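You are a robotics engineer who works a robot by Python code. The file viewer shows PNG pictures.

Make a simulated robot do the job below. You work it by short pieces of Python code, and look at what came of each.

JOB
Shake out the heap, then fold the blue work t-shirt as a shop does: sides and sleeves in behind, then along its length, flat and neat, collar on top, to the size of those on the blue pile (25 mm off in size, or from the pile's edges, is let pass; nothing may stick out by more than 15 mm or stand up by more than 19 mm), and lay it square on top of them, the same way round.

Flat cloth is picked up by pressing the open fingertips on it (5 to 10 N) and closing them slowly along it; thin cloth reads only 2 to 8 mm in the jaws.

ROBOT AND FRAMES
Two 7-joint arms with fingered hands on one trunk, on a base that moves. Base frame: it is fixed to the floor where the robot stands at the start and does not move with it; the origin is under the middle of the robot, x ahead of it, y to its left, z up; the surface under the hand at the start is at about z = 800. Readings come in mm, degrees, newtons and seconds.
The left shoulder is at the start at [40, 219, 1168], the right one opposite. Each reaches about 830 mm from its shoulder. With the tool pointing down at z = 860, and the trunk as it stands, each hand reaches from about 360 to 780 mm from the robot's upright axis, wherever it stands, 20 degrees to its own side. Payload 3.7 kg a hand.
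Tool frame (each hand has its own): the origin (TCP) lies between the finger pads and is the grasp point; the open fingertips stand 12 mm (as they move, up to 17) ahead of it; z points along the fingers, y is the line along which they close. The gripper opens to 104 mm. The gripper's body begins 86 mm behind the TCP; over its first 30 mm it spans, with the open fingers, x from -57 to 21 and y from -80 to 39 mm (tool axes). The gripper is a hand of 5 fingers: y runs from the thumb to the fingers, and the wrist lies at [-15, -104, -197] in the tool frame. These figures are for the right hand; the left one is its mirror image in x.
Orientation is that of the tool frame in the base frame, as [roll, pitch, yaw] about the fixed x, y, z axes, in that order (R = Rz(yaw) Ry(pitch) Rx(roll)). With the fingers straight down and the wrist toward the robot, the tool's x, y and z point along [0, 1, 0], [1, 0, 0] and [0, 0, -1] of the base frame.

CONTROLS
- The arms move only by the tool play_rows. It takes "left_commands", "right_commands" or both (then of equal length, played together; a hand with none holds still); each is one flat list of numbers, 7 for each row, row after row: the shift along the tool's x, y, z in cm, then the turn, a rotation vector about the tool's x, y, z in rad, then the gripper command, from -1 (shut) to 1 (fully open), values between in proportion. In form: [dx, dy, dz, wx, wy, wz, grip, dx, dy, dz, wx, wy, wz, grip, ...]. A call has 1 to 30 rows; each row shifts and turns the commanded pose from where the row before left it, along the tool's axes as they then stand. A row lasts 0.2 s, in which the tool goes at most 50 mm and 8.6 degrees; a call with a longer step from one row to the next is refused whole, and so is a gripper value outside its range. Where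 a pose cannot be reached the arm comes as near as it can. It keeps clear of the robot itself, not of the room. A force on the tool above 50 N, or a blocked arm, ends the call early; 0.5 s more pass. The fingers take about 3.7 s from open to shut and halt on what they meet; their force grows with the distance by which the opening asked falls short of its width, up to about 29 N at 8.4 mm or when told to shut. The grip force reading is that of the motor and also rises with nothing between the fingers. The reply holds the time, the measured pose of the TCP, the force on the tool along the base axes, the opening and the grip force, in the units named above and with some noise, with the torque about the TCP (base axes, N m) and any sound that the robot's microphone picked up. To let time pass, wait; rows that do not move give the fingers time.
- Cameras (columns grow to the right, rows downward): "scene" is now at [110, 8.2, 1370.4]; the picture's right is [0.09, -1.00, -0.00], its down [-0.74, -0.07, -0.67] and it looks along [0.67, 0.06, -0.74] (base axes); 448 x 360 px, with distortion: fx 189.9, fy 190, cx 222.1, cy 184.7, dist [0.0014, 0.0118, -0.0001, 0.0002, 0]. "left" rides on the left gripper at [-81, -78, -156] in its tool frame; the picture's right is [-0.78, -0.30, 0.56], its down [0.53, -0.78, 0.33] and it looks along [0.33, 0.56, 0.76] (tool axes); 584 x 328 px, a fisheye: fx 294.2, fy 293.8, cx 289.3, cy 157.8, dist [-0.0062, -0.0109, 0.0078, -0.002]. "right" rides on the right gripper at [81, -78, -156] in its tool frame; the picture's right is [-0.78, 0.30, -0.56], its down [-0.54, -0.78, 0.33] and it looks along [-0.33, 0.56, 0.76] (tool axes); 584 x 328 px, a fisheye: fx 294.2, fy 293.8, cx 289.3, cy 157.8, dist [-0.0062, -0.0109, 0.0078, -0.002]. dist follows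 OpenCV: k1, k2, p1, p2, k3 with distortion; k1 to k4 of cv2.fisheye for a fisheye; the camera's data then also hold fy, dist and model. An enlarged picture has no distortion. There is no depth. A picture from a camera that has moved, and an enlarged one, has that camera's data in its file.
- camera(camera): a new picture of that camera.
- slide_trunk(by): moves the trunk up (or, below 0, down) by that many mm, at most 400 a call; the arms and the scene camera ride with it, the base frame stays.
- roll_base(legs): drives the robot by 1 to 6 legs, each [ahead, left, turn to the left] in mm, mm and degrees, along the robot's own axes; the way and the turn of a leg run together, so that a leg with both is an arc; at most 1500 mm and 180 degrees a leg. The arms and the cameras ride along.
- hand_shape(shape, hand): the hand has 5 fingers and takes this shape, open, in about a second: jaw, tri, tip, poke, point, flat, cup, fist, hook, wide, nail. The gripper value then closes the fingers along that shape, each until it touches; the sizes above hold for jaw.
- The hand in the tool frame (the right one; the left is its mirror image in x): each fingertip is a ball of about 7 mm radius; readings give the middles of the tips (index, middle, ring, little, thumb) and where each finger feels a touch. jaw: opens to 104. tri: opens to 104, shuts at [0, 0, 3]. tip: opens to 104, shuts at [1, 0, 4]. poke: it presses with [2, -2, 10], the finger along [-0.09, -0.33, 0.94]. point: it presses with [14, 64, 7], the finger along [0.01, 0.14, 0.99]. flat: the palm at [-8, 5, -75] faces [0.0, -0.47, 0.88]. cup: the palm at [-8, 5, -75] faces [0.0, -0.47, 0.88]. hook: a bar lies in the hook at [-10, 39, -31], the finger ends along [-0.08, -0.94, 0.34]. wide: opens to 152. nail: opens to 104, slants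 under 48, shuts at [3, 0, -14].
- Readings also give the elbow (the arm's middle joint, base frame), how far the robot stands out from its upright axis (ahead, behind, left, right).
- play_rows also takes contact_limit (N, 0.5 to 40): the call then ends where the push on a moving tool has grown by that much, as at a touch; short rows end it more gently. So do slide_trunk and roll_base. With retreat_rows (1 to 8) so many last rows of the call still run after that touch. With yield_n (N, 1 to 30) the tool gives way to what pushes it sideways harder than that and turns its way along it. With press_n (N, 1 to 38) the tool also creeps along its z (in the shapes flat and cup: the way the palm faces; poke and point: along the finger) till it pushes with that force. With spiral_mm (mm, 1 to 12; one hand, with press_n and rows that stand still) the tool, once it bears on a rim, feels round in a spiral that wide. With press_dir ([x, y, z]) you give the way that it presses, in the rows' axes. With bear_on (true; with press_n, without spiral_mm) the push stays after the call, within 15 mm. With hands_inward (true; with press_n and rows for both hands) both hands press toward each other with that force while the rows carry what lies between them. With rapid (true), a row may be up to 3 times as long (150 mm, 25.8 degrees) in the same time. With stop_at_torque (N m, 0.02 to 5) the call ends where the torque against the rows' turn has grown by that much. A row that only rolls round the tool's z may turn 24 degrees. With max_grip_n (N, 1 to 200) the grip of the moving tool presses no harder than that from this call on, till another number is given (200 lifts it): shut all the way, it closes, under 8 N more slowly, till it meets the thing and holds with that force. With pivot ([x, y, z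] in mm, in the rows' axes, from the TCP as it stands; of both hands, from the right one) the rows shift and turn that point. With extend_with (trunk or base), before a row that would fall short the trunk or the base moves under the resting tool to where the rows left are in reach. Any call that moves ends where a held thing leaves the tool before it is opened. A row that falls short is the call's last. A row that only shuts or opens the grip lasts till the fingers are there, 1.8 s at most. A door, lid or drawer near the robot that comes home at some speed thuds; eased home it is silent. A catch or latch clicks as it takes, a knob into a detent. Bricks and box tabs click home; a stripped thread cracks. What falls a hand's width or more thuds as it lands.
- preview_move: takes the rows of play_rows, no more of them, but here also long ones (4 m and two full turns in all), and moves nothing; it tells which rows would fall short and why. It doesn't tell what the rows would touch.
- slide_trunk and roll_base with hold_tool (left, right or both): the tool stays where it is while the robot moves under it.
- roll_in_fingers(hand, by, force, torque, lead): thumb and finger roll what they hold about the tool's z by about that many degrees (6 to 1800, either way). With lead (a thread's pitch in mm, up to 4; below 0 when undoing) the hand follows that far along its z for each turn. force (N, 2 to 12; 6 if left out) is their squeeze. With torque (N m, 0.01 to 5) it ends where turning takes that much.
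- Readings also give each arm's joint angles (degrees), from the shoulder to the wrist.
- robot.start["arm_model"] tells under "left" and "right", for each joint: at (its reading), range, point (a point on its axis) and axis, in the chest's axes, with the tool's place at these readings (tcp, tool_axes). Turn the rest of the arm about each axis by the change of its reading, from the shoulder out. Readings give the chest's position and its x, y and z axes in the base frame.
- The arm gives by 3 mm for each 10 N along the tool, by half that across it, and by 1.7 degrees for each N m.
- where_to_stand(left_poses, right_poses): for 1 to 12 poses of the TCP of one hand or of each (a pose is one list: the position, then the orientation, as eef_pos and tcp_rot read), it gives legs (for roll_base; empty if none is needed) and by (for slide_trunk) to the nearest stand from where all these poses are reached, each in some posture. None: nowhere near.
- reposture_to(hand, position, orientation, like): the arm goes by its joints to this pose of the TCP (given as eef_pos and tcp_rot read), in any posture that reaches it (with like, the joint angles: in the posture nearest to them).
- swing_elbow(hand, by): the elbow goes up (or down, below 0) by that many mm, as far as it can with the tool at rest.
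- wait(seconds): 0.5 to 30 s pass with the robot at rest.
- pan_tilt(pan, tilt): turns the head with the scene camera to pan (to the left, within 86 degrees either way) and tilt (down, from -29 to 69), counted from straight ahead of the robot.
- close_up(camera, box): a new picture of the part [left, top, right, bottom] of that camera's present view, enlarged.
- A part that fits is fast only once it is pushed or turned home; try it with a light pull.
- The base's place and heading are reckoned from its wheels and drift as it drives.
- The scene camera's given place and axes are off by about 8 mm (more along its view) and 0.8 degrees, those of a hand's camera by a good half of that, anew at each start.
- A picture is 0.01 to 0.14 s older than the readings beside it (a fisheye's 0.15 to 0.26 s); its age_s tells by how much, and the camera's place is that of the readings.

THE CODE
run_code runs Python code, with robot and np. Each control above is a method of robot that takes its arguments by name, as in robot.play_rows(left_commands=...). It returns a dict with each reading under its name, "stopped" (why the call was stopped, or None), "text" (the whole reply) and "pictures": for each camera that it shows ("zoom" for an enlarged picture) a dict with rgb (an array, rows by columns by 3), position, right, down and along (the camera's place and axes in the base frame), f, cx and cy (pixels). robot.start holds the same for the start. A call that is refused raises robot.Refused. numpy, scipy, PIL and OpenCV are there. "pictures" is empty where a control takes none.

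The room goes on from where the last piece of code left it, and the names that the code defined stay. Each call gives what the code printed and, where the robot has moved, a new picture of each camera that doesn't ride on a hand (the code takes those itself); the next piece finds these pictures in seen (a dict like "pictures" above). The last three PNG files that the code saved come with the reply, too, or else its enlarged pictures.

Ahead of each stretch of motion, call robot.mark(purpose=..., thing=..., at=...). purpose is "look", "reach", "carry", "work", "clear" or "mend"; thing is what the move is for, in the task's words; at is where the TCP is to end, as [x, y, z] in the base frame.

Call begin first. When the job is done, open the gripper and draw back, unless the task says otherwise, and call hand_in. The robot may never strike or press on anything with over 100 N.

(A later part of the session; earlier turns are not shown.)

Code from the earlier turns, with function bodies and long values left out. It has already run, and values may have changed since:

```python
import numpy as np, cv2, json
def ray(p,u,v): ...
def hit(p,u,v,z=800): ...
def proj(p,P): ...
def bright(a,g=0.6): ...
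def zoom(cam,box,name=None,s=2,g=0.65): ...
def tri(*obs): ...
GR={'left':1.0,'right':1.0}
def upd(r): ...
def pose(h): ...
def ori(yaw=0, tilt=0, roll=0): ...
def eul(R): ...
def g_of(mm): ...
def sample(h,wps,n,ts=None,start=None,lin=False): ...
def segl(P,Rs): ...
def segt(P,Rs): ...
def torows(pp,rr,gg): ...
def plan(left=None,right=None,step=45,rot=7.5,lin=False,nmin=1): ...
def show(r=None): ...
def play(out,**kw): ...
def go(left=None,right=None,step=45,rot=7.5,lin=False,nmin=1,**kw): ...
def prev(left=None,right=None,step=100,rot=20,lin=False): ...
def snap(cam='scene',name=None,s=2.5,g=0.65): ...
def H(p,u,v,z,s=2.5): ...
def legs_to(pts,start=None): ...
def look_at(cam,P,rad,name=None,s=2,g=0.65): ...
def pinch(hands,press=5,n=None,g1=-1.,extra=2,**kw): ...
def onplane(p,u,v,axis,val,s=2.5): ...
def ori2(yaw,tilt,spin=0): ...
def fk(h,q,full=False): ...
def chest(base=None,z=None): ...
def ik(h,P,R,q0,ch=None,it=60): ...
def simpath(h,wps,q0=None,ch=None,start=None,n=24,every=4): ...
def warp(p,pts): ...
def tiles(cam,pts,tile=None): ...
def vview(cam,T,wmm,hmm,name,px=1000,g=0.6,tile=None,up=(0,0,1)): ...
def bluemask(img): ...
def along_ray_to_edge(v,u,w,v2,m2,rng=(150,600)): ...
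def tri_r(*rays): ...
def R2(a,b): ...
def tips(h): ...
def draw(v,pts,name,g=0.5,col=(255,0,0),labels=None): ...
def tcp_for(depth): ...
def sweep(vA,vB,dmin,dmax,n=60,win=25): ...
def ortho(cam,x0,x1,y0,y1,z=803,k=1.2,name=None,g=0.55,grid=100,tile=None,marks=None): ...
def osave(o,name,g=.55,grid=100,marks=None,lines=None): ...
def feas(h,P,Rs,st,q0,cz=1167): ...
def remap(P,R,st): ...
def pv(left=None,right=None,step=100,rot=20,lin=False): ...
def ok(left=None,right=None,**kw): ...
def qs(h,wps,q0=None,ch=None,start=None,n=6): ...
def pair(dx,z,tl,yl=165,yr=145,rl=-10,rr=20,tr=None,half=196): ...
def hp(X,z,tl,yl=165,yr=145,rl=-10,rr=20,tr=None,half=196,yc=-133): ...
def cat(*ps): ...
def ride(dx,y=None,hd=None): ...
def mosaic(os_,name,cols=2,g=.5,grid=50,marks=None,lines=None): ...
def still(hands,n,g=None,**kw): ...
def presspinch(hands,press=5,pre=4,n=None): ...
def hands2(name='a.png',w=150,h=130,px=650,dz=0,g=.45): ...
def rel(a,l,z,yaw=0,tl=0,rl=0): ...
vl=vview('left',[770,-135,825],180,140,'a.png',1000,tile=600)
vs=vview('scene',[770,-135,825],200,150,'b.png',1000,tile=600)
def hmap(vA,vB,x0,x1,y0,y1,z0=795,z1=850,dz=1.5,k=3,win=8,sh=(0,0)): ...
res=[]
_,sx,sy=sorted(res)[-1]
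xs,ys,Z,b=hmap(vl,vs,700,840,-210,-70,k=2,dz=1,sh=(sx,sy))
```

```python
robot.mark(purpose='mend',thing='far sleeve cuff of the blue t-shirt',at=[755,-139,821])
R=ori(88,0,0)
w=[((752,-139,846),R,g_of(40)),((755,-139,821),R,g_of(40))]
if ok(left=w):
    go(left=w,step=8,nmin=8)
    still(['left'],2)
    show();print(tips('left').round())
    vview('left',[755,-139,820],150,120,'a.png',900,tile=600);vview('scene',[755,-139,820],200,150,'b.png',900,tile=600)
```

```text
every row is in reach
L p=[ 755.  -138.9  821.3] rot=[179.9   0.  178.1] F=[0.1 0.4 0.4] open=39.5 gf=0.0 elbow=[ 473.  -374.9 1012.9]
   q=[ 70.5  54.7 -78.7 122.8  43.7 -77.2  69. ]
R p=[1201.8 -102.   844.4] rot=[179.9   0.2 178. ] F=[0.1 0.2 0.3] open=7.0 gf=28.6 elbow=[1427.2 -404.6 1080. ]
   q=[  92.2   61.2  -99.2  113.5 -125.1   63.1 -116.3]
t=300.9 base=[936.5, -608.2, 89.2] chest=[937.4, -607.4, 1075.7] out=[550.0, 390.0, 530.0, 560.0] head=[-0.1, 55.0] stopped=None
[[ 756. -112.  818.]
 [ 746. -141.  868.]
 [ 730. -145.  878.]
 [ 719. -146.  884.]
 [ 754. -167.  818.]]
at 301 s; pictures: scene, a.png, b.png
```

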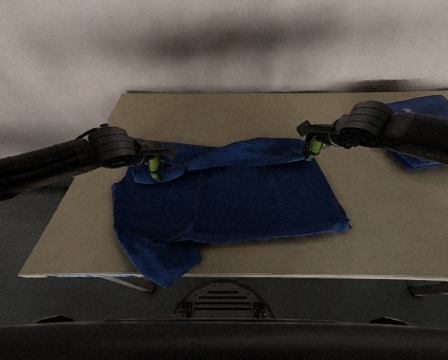

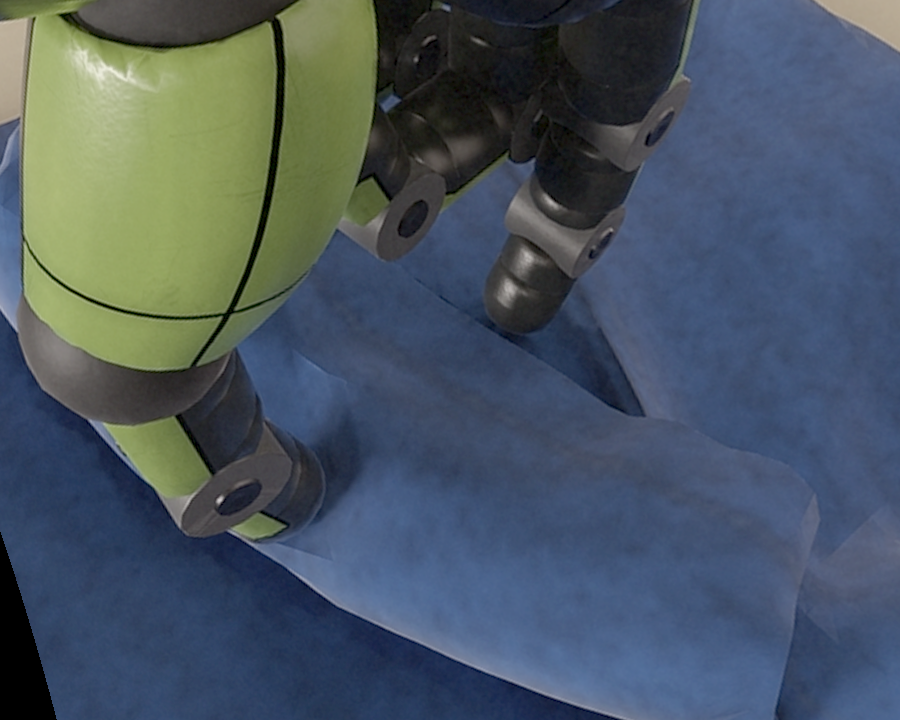

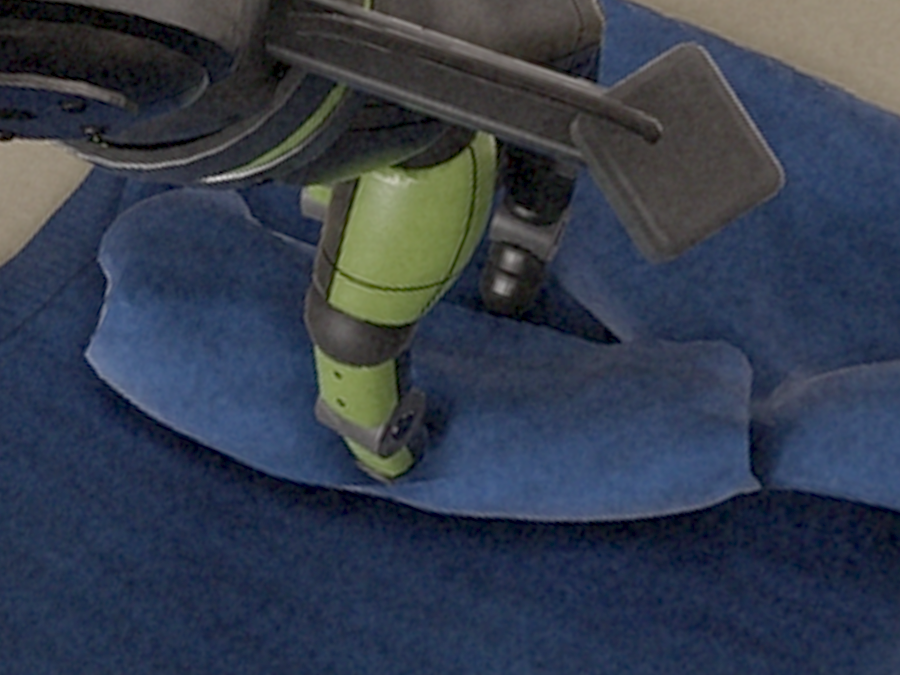

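```python
go(left=[((755,-139,817.5),R,GR['left'])],step=4)
still(['left'],3)
show()
vview('left',[755,-139,820],150,120,'a.png',900,tile=600);vview('scene',[755,-139,820],200,150,'b.png',900,tile=600)
```

```text
L p=[ 755.3 -138.8  817.5] rot=[-180.     0.   178.1] F=[0.2 0.4 0.8] open=39.5 gf=0.0 elbow=[ 474.2 -375.1 1011.1]
   q=[ 70.   54.6 -78.9 122.7  43.1 -76.9  69.1]
R p=[1201.8 -102.   844.4] rot=[179.9   0.2 178. ] F=[0.3 0.2 0.3] open=7.0 gf=29.2 elbow=[1427.2 -404.6 1080. ]
   q=[  92.2   61.2  -99.2  113.5 -125.1   63.1 -116.3]
t=302.1 base=[936.5, -608.2, 89.2] chest=[937.4, -607.4, 1075.7] out=[550.0, 390.0, 530.0, 560.0] head=[-0.1, 55.0] stopped=None
at 302 s; pictures: scene, a.png, b.png
```

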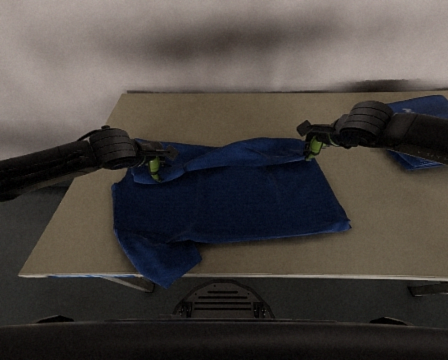

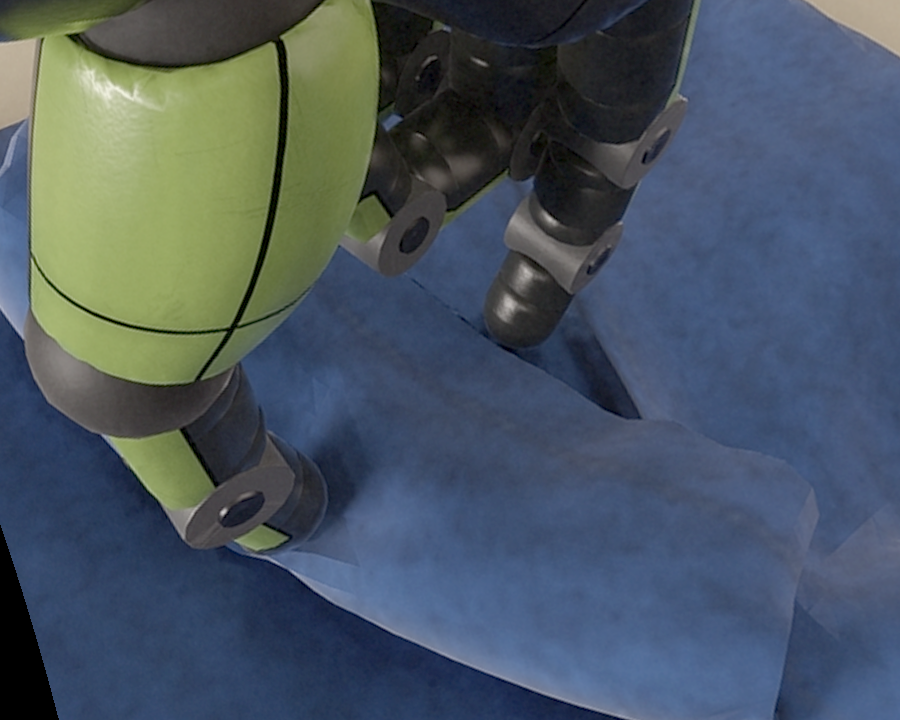

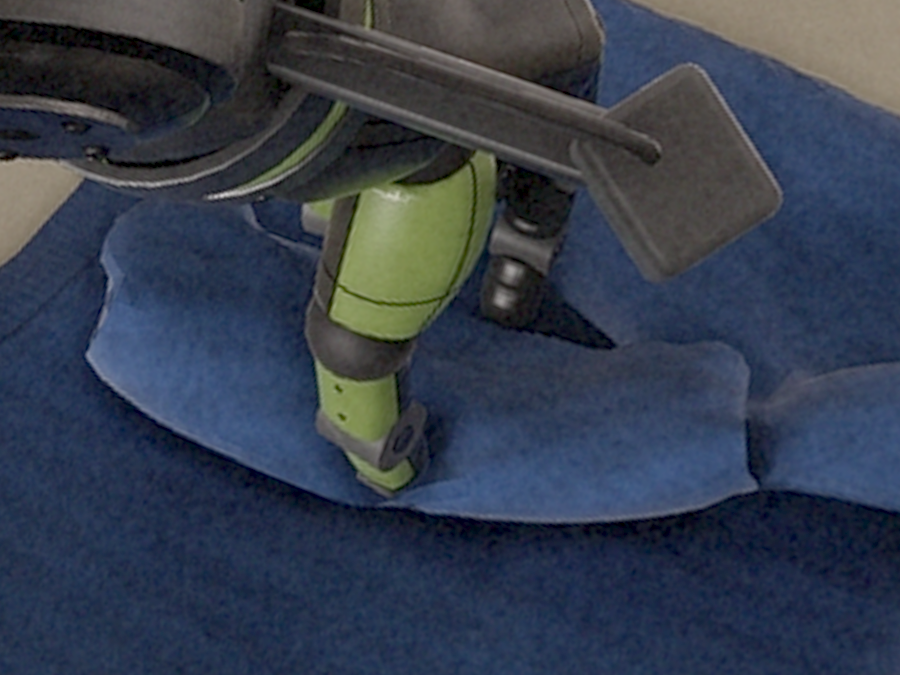

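```python
gs=list(np.linspace(GR['left'],-1,9)[1:])+[-1,-1]
r=upd(robot.play_rows(left_commands=[float(x) for g in gs for x in(0,0,0,0,0,0,g)]));GR['left']=-1.
show()
vview('left',[755,-139,820],170,130,'a.png',900,tile=600);vview('scene',[755,-139,820],240,180,'b.png',900,tile=600)
```

```text
L p=[ 755.3 -138.8  817.5] rot=[179.9   0.  178.1] F=[0.3 0.3 0.5] open=7.7 gf=29.1 elbow=[ 474.2 -375.1 1011.1]
   q=[ 70.   54.7 -78.9 122.7  43.1 -76.9  69.2]
R p=[1201.8 -102.   844.4] rot=[179.9   0.2 178. ] F=[0.4 0.  0.2] open=7.0 gf=28.5 elbow=[1427.2 -404.6 1080. ]
   q=[  92.2   61.2  -99.2  113.5 -125.1   63.1 -116.3]
t=304.5 base=[936.5, -608.2, 89.2] chest=[937.4, -607.4, 1075.7] out=[550.0, 390.0, 530.0, 560.0] head=[-0.1, 55.0] stopped=None
at 305 s; pictures: scene, a.png, b.png
```

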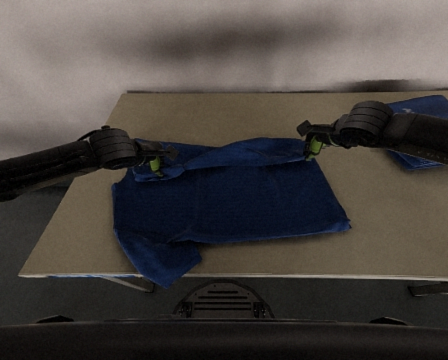

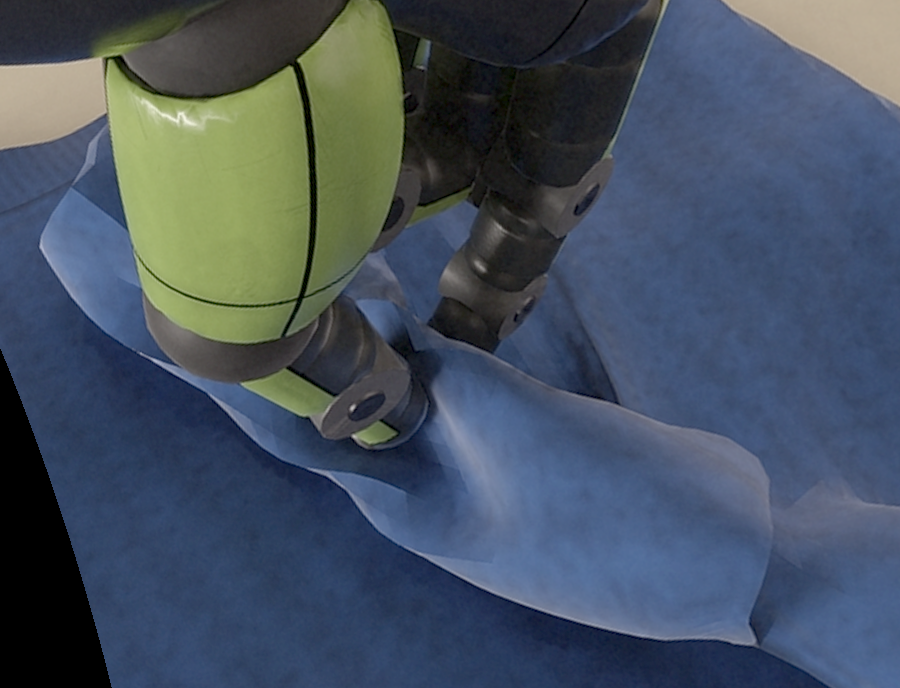

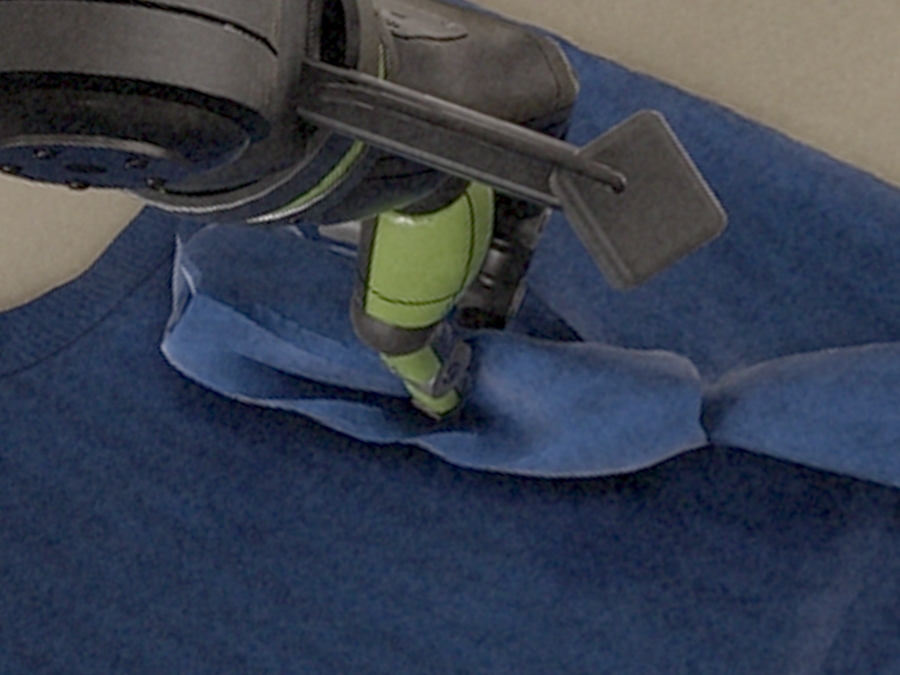

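```python
robot.mark(purpose='mend',thing='far side of the blue t-shirt',at=[785,-10,945])
L=[((757,-136,860),ori(88,2,0),-1),((768,-90,920),ori(88,8,0),-1),((785,-10,945),ori(88,15,0),-1)]
Rr=[((1205,-92,858),ori(88,2,0),-1),((1220,-50,890),ori(88,8,0),-1),((1238,10,900),ori(88,15,0),-1)]
if ok(L,Rr):
    go(L,Rr,step=18)
    show()
    o=ortho('scene',560,1360,-500,300,z=805,k=1.3,name='a.png',grid=50)
    hands2('b.png',330,300,700,dz=-60)
```

```text
every row is in reach
L p=[785.2 -10.4 944.5] rot=[165.    0.  177.7] F=[0.  0.3 0.1] open=5.3 gf=28.8 elbow=[ 522.1 -319.  1049. ]
   q=[ 82.5  42.5 -73.8 104.3  42.6 -74.5  60.5]
R p=[1238.5   10.1  900.4] rot=[164.8   0.  178. ] F=[-0.2  0.6  0.6] open=5.4 gf=29.0 elbow=[1415.  -385.9 1081.1]
   q=[  92.3   57.1  -95.1   96.5 -131.    50.7 -122.7]
t=307.7 base=[936.5, -608.2, 89.2] chest=[937.7, -606.7, 1075.0] out=[650.0, 390.0, 490.0, 540.0] head=[-0.1, 55.0] stopped=None
at 319 s; pictures: scene, a.png, b.png
```

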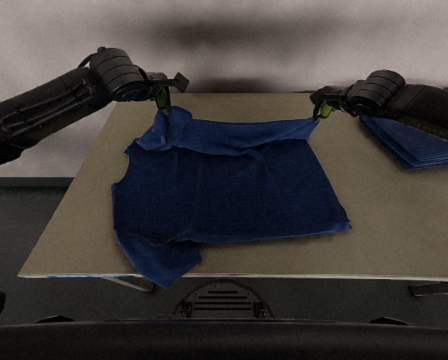

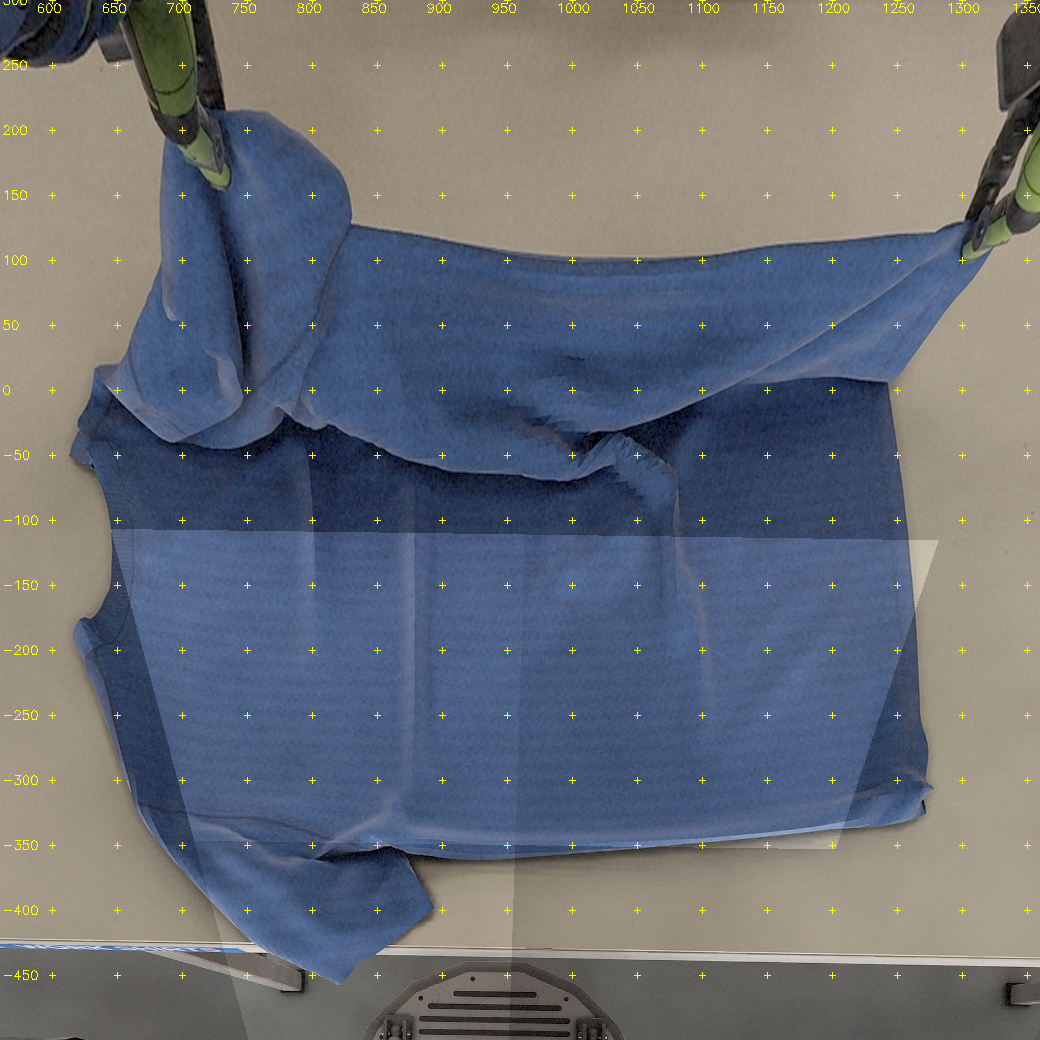

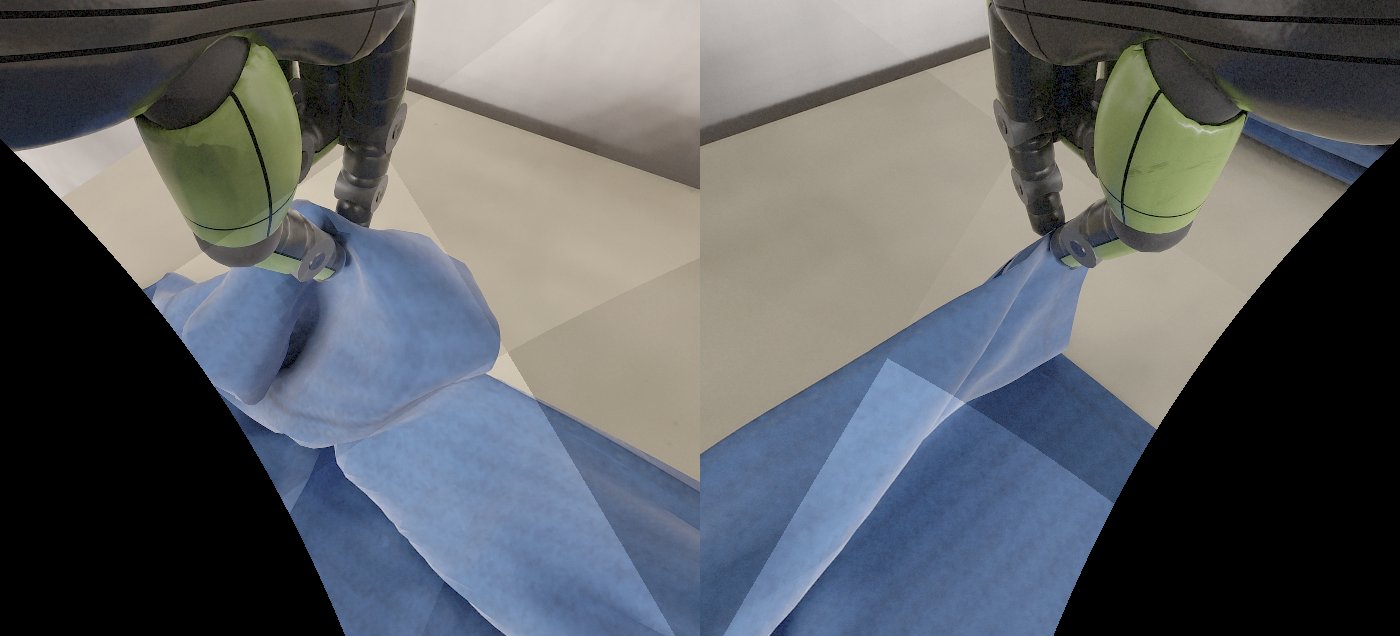

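```python
robot.mark(purpose='mend',thing='far side of the blue t-shirt',at=[805,165,862])
L=[((795,90,925),ori(88,24,0),-1),((805,165,862),ori(88,30,0),-1)]
Rr=[((1250,65,882),ori(88,22,0),-1),((1262,105,845),ori(88,26,0),-1)]
if ok(L,Rr):
    go(L,Rr,step=18)
    show()
    o=ortho('scene',560,1360,-500,300,z=805,k=1.3,name='a.png',grid=50)
    hands2('b.png',330,300,700,dz=-30)
```

```text
every row is in reach
L p=[805.1 165.6 861.9] rot=[150.2   0.2 177.9] F=[-0.3 -0.1 -0.2] open=5.0 gf=29.0 elbow=[ 625.1 -273.1  998. ]
   q=[ 74.1  21.3 -76.9  58.1  19.1 -39.   62.4]
R p=[1261.9  105.6  844.3] rot=[154.2  -0.3 178. ] F=[0.4 0.7 0.4] open=5.4 gf=29.2 elbow=[1375.9 -345.  1037.2]
   q=[  80.3   46.5  -92.6   72.2 -148.1   30.2 -116. ]
t=323.4 base=[936.5, -608.2, 89.2] chest=[938.1, -606.0, 1076.6] out=[790.0, 390.0, 390.0, 500.0] head=[-0.1, 55.0] stopped=None
at 324 s; pictures: scene, a.png, b.png
```

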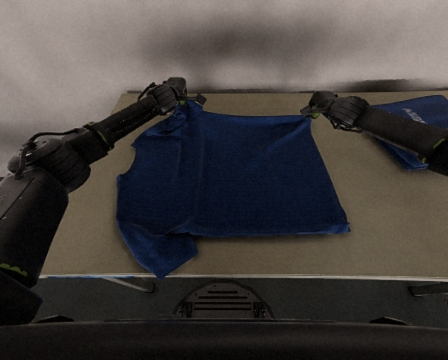

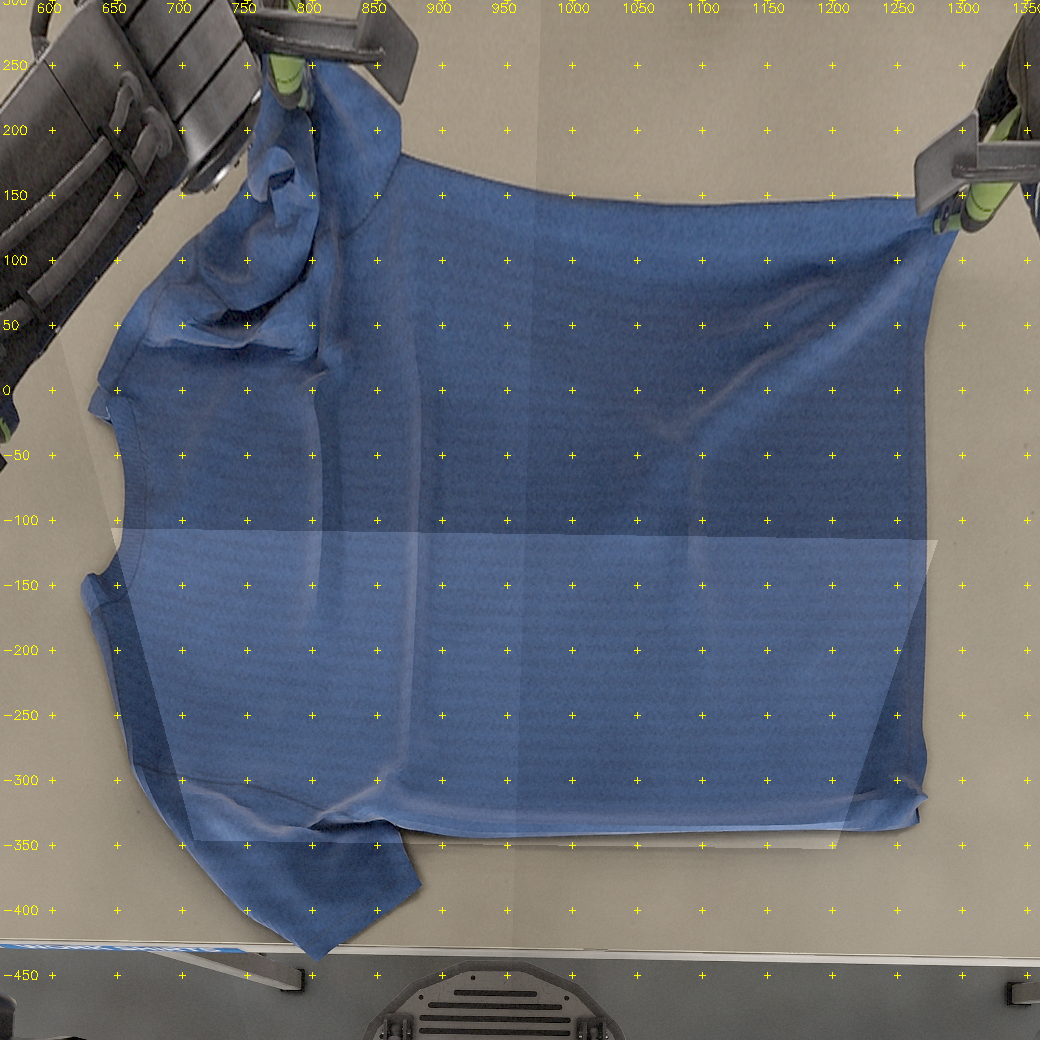

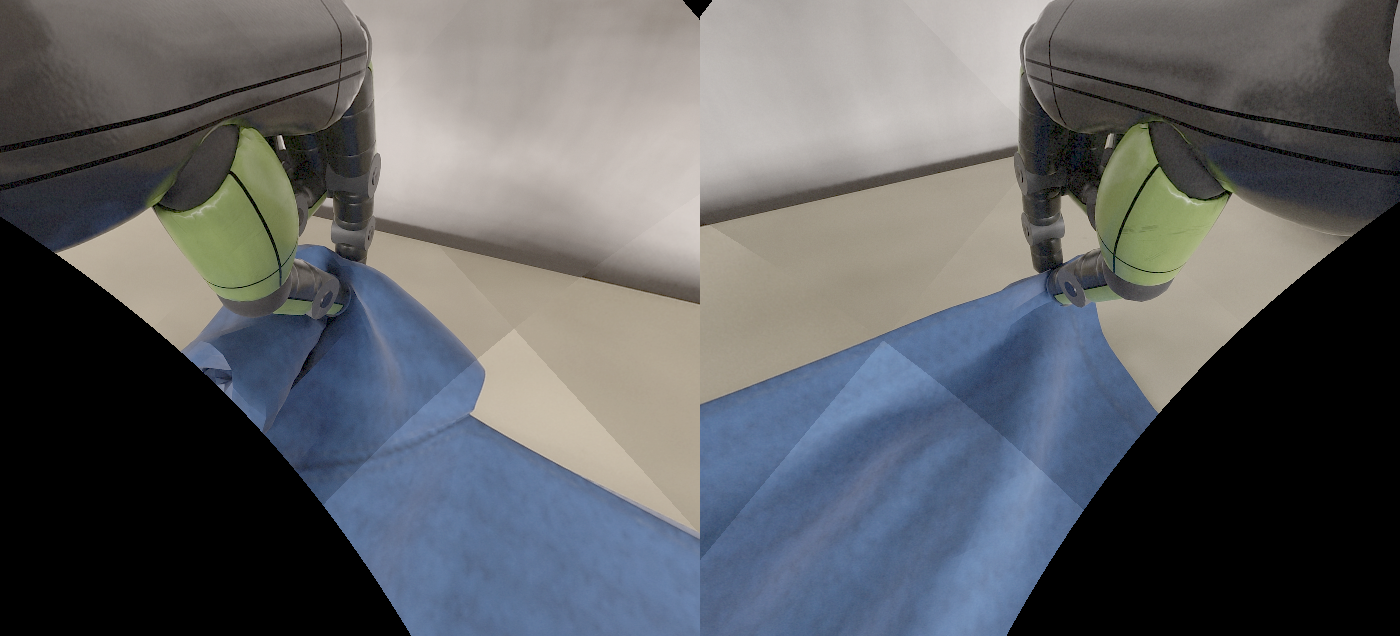

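```python
vs=vview('scene',[770,110,825],300,240,'a.png',1100,tile=600)
snap('left','b.png',s=2)
snap('right','c.png',s=2)
```

```text
at 324 s; pictures: a.png, b.png, c.png
```

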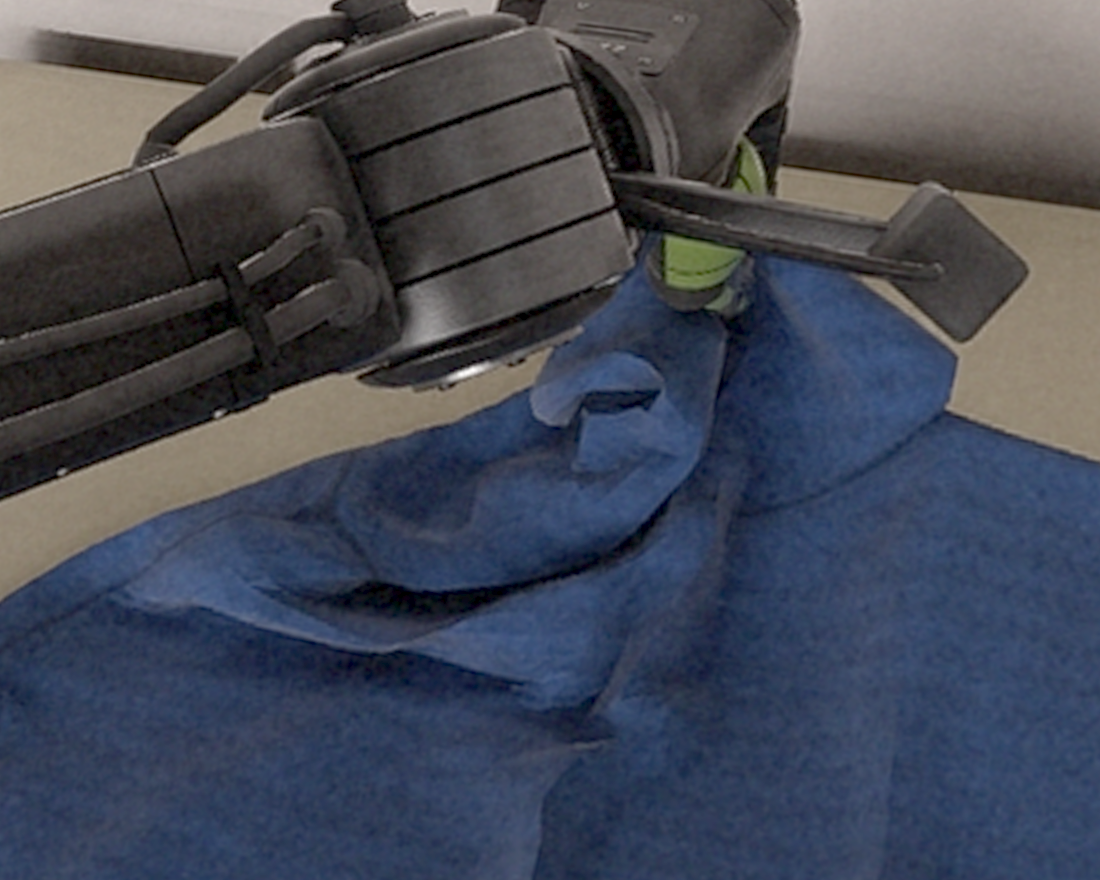

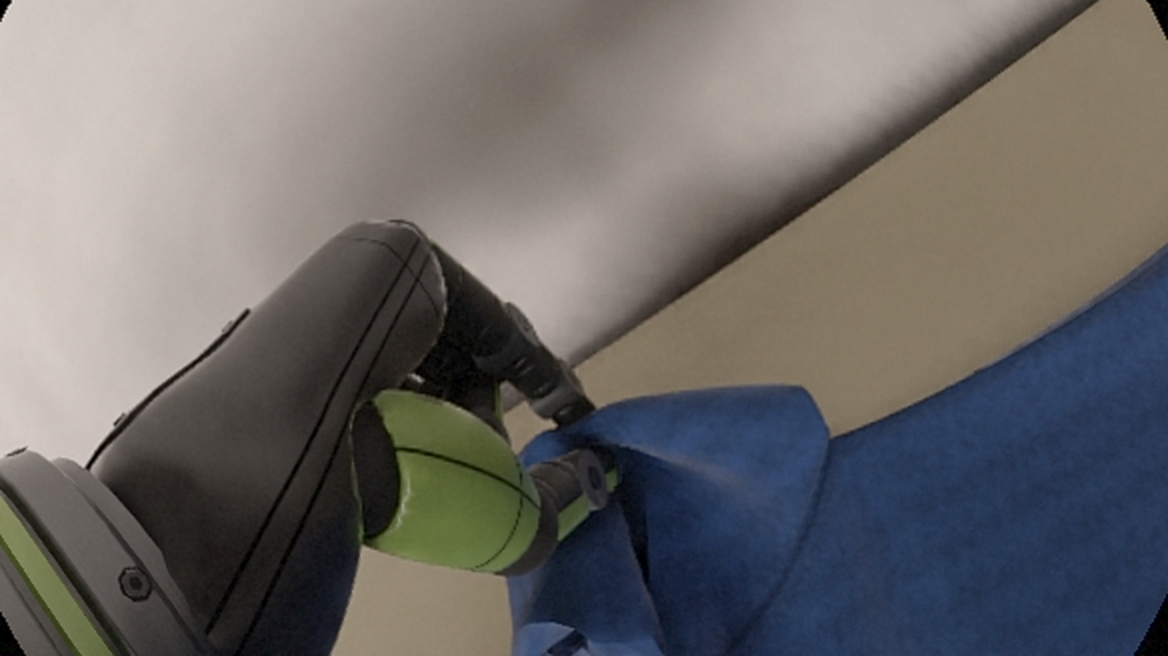

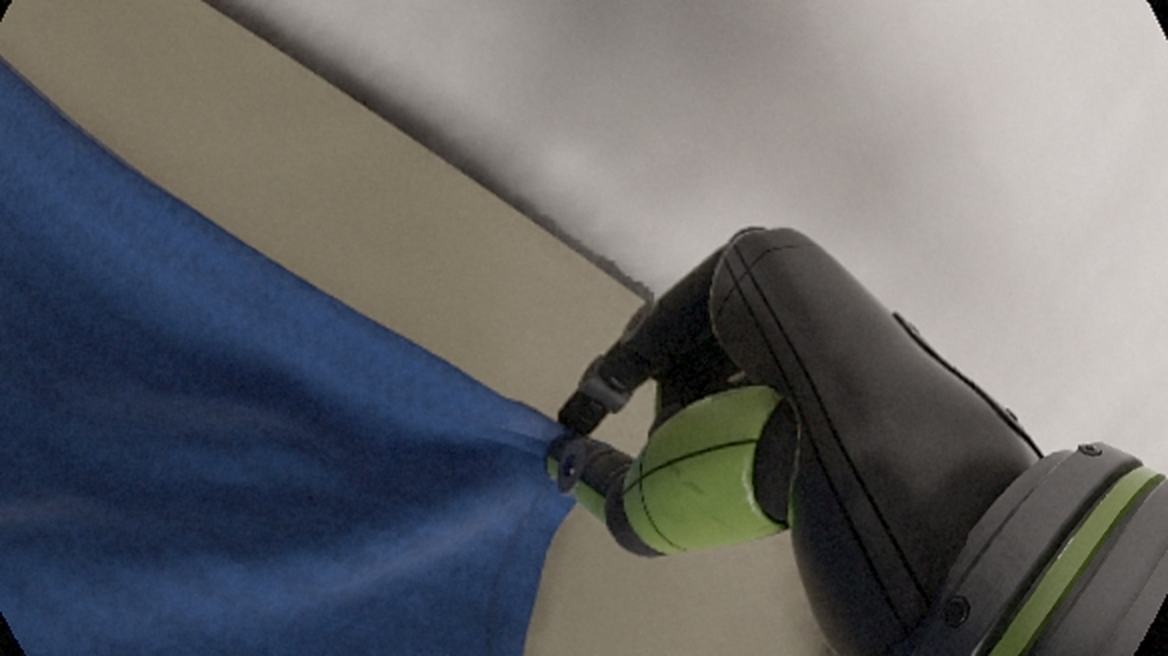

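```python
L=[((830,180,868),ori(74,34,0),-1),((856,190,845),ori(60,37,0),-1)]
print(qs('left',L))
if ok(L):
    robot.mark(purpose='mend',thing='far sleeve of the blue t-shirt',at=[856,190,845])
    go(L,step=14,rot=5)
    show()
    o=ortho('scene',560,1360,-500,300,z=805,k=1.3,name='a.png',grid=50)
    vs=vview('scene',[790,130,825],300,240,'b.png',1000,tile=600)
```

```text
['[77, 20, -83, 48, 34, -18, 48] e0 elb[636, -268, 1010]', '[85, 6, -140, 23, 63, 19, 68] e0 elb[704, -252, 1037]']
every row is in reach
L p=[856.3 190.3 844.4] rot=[143.2  -0.2 150.2] F=[-0.4  0.6  0.3] open=5.0 gf=29.1 elbow=[ 693. -251. 1045.]
   q=[  86.7    7.7 -136.3   28.    63.6   16.9   62.6]
R p=[1261.8  105.8  844.7] rot=[154.1  -0.3 178. ] F=[0.4 0.4 0.4] open=5.4 gf=29.0 elbow=[1375.9 -345.  1037.2]
   q=[  80.3   46.6  -92.6   72.3 -148.1   30.2 -116. ]
t=326.4 base=[936.5, -608.2, 89.2] chest=[938.2, -605.8, 1076.6] out=[820.0, 390.0, 320.0, 500.0] head=[-0.1, 55.0] stopped=None
at 327 s; pictures: scene, a.png, b.png
```

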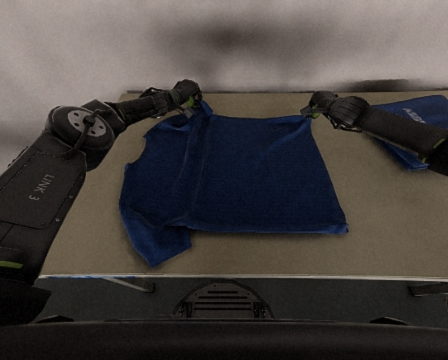

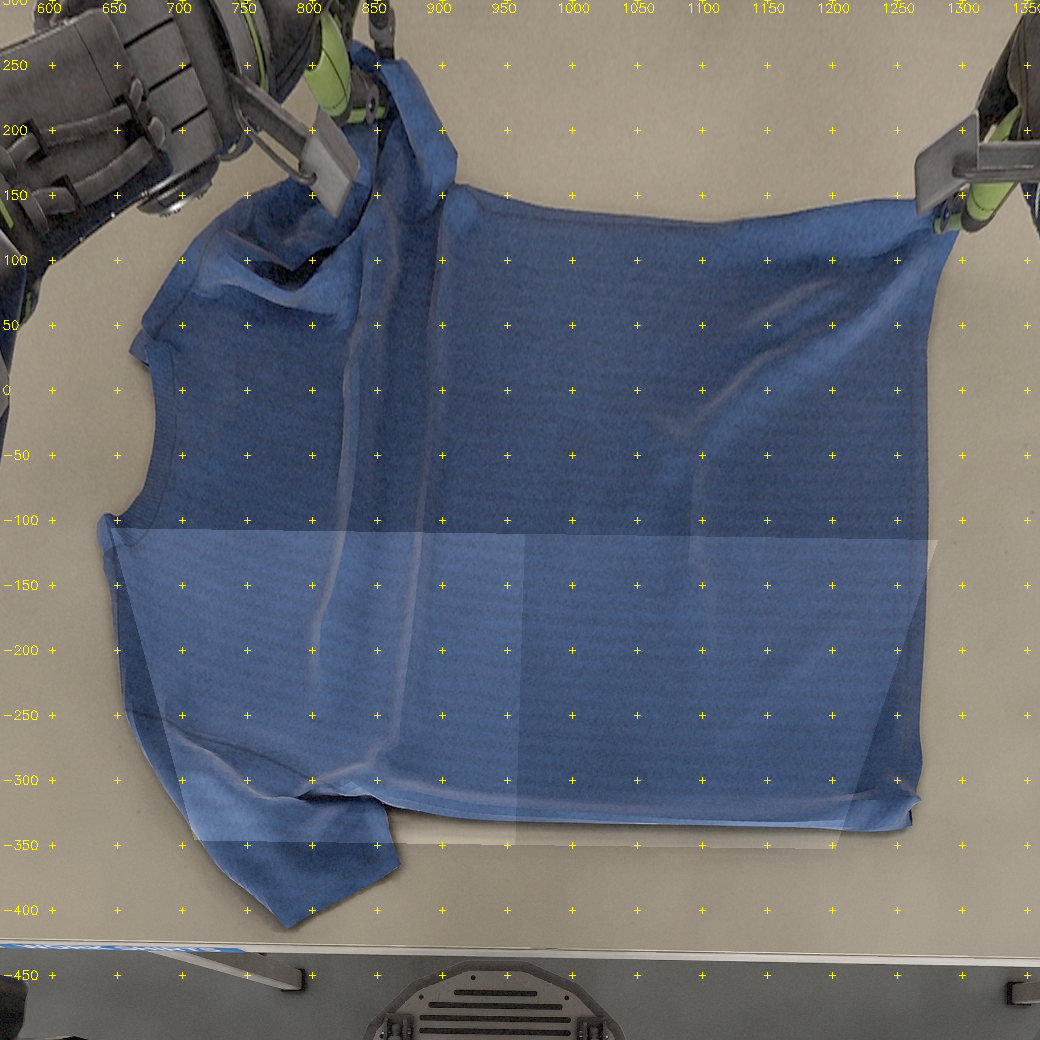

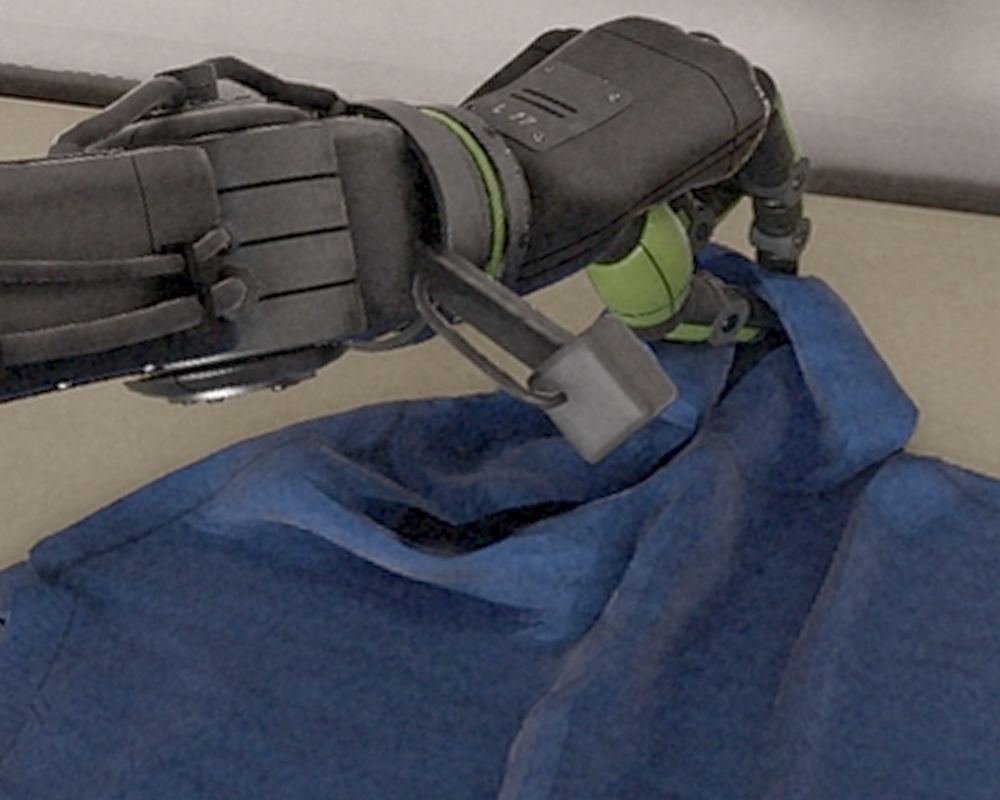

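```python
L=[((825,188,842),ori(72,35,0),-1),((790,180,838),ori(84,33,0),-1)]
Rr=[((1268,106,840),ori(88,26,0),-1),((1274,106,836),ori(88,26,0),-1)]
print(qs('left',L))
if ok(L,Rr):
    robot.mark(purpose='mend',thing='far side of the blue t-shirt',at=[790,180,838])
    go(L,Rr,step=12,rot=5)
    show()
    o=ortho('scene',560,1360,-500,300,z=805,k=1.3,name='a.png',grid=50)
    vs=vview('scene',[790,130,825],300,240,'b.png',1000,tile=600)
```

```text
['[73, 17, -79, 40, 45, -11, 31] e0 elb[651, -268, 992]', '[66, 18, -61, 50, 15, -28, 48] e0 elb[640, -282, 959]']
every row is in reach
L p=[790.2 179.8 837.4] rot=[146.6   0.2 174. ] F=[ 0.7  0.  -0.1] open=5.0 gf=28.9 elbow=[ 632.9 -284.   959. ]
   q=[ 65.8  19.5 -63.1  51.8  13.8 -28.4  51.4]
R p=[1273.6  106.   835.7] rot=[154.2   0.1 178.1] F=[-0.2  0.4  0.8] open=5.3 gf=29.6 elbow=[1376.9 -347.1 1033.1]
   q=[  79.6   46.9  -92.9   70.6 -147.8   28.2 -116.8]
t=329.4 base=[936.5, -608.2, 89.2] chest=[938.4, -606.0, 1075.4] out=[800.0, 390.0, 380.0, 500.0] head=[-0.1, 55.0] stopped=None
at 330 s; pictures: scene, a.png, b.png
```

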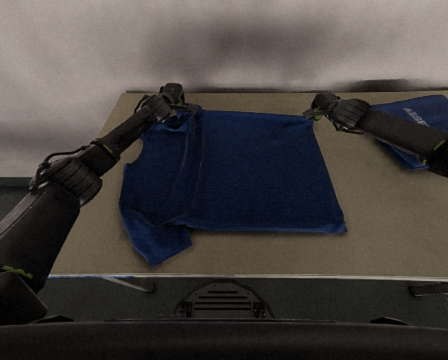

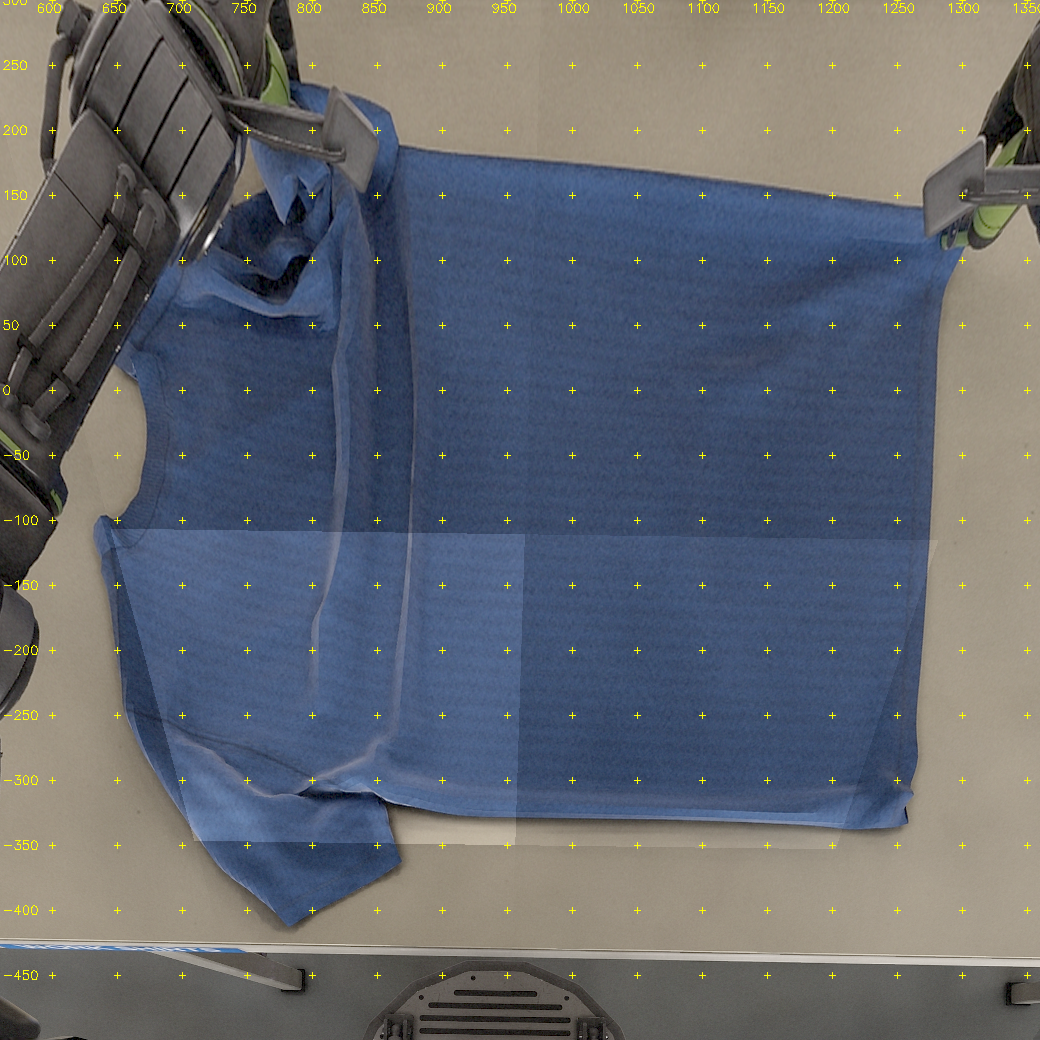

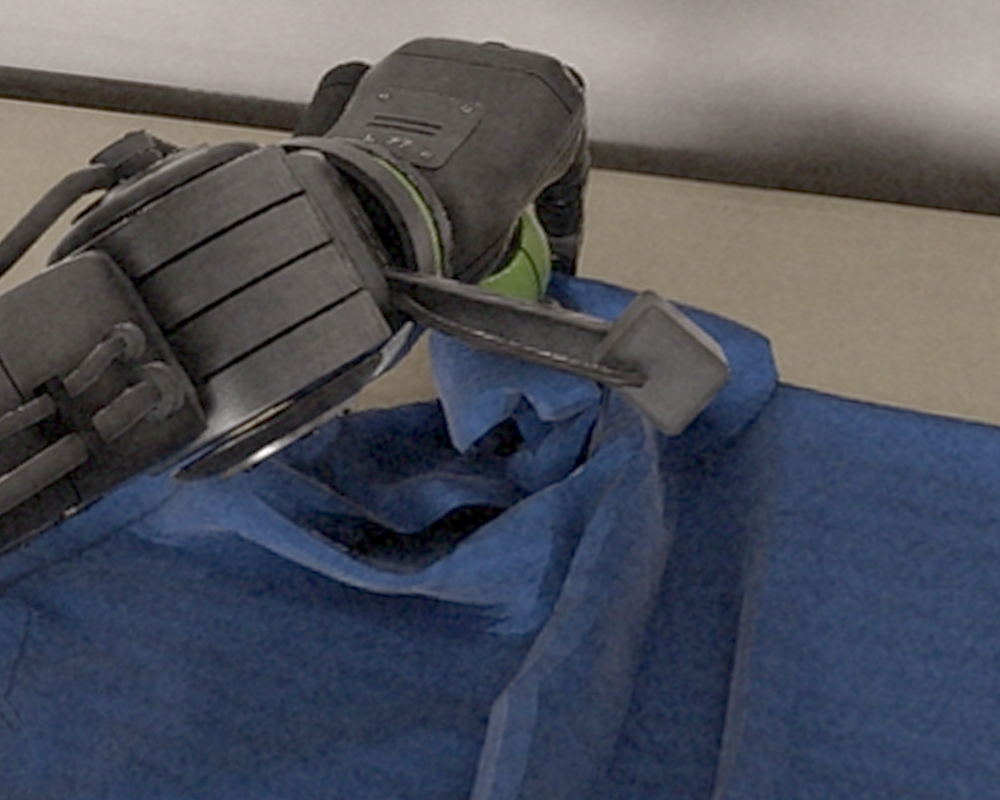

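```python
robot.mark(purpose='clear',thing='far sleeve cuff of the blue t-shirt',at=[785,170,905])
go(left=[((796,182,830),ori(84,28,0),-1)],step=10,rot=4)
still(['left'],1,g=g_of(40))
L=[((795,186,865),ori(85,26,0),g_of(40)),((770,130,915),ori(88,18,0),g_of(30))]
if ok(L):
    go(L,step=25)
    show()
    o=ortho('scene',560,1360,-500,300,z=805,k=1.3,name='a.png',grid=50)
    vs=vview('scene',[780,130,820],300,240,'b.png',1000,tile=600)
    vl=vview('left',[790,150,820],220,200,'c.png',1000,tile=600)
```

```text
every row is in reach
L p=[769.1 129.6 914.7] rot=[161.9   0.3 177.7] F=[0.1 0.3 0.2] open=28.9 gf=0.0 elbow=[ 596.9 -279.  1014.9]
   q=[ 76.3  26.5 -64.1  65.9  38.2 -56.3  39.6]
R p=[1273.3  105.8  836.1] rot=[154.2   0.1 178.1] F=[0.6 0.3 0.6] open=5.3 gf=29.0 elbow=[1377.  -346.9 1032.9]
   q=[  79.6   46.9  -92.9   70.6 -147.8   28.2 -116.8]
t=333.7 base=[936.5, -608.2, 89.2] chest=[937.8, -606.3, 1075.6] out=[770.0, 390.0, 420.0, 500.0] head=[-0.1, 55.0] stopped=None
at 334 s; pictures: scene, a.png, b.png, c.png
```

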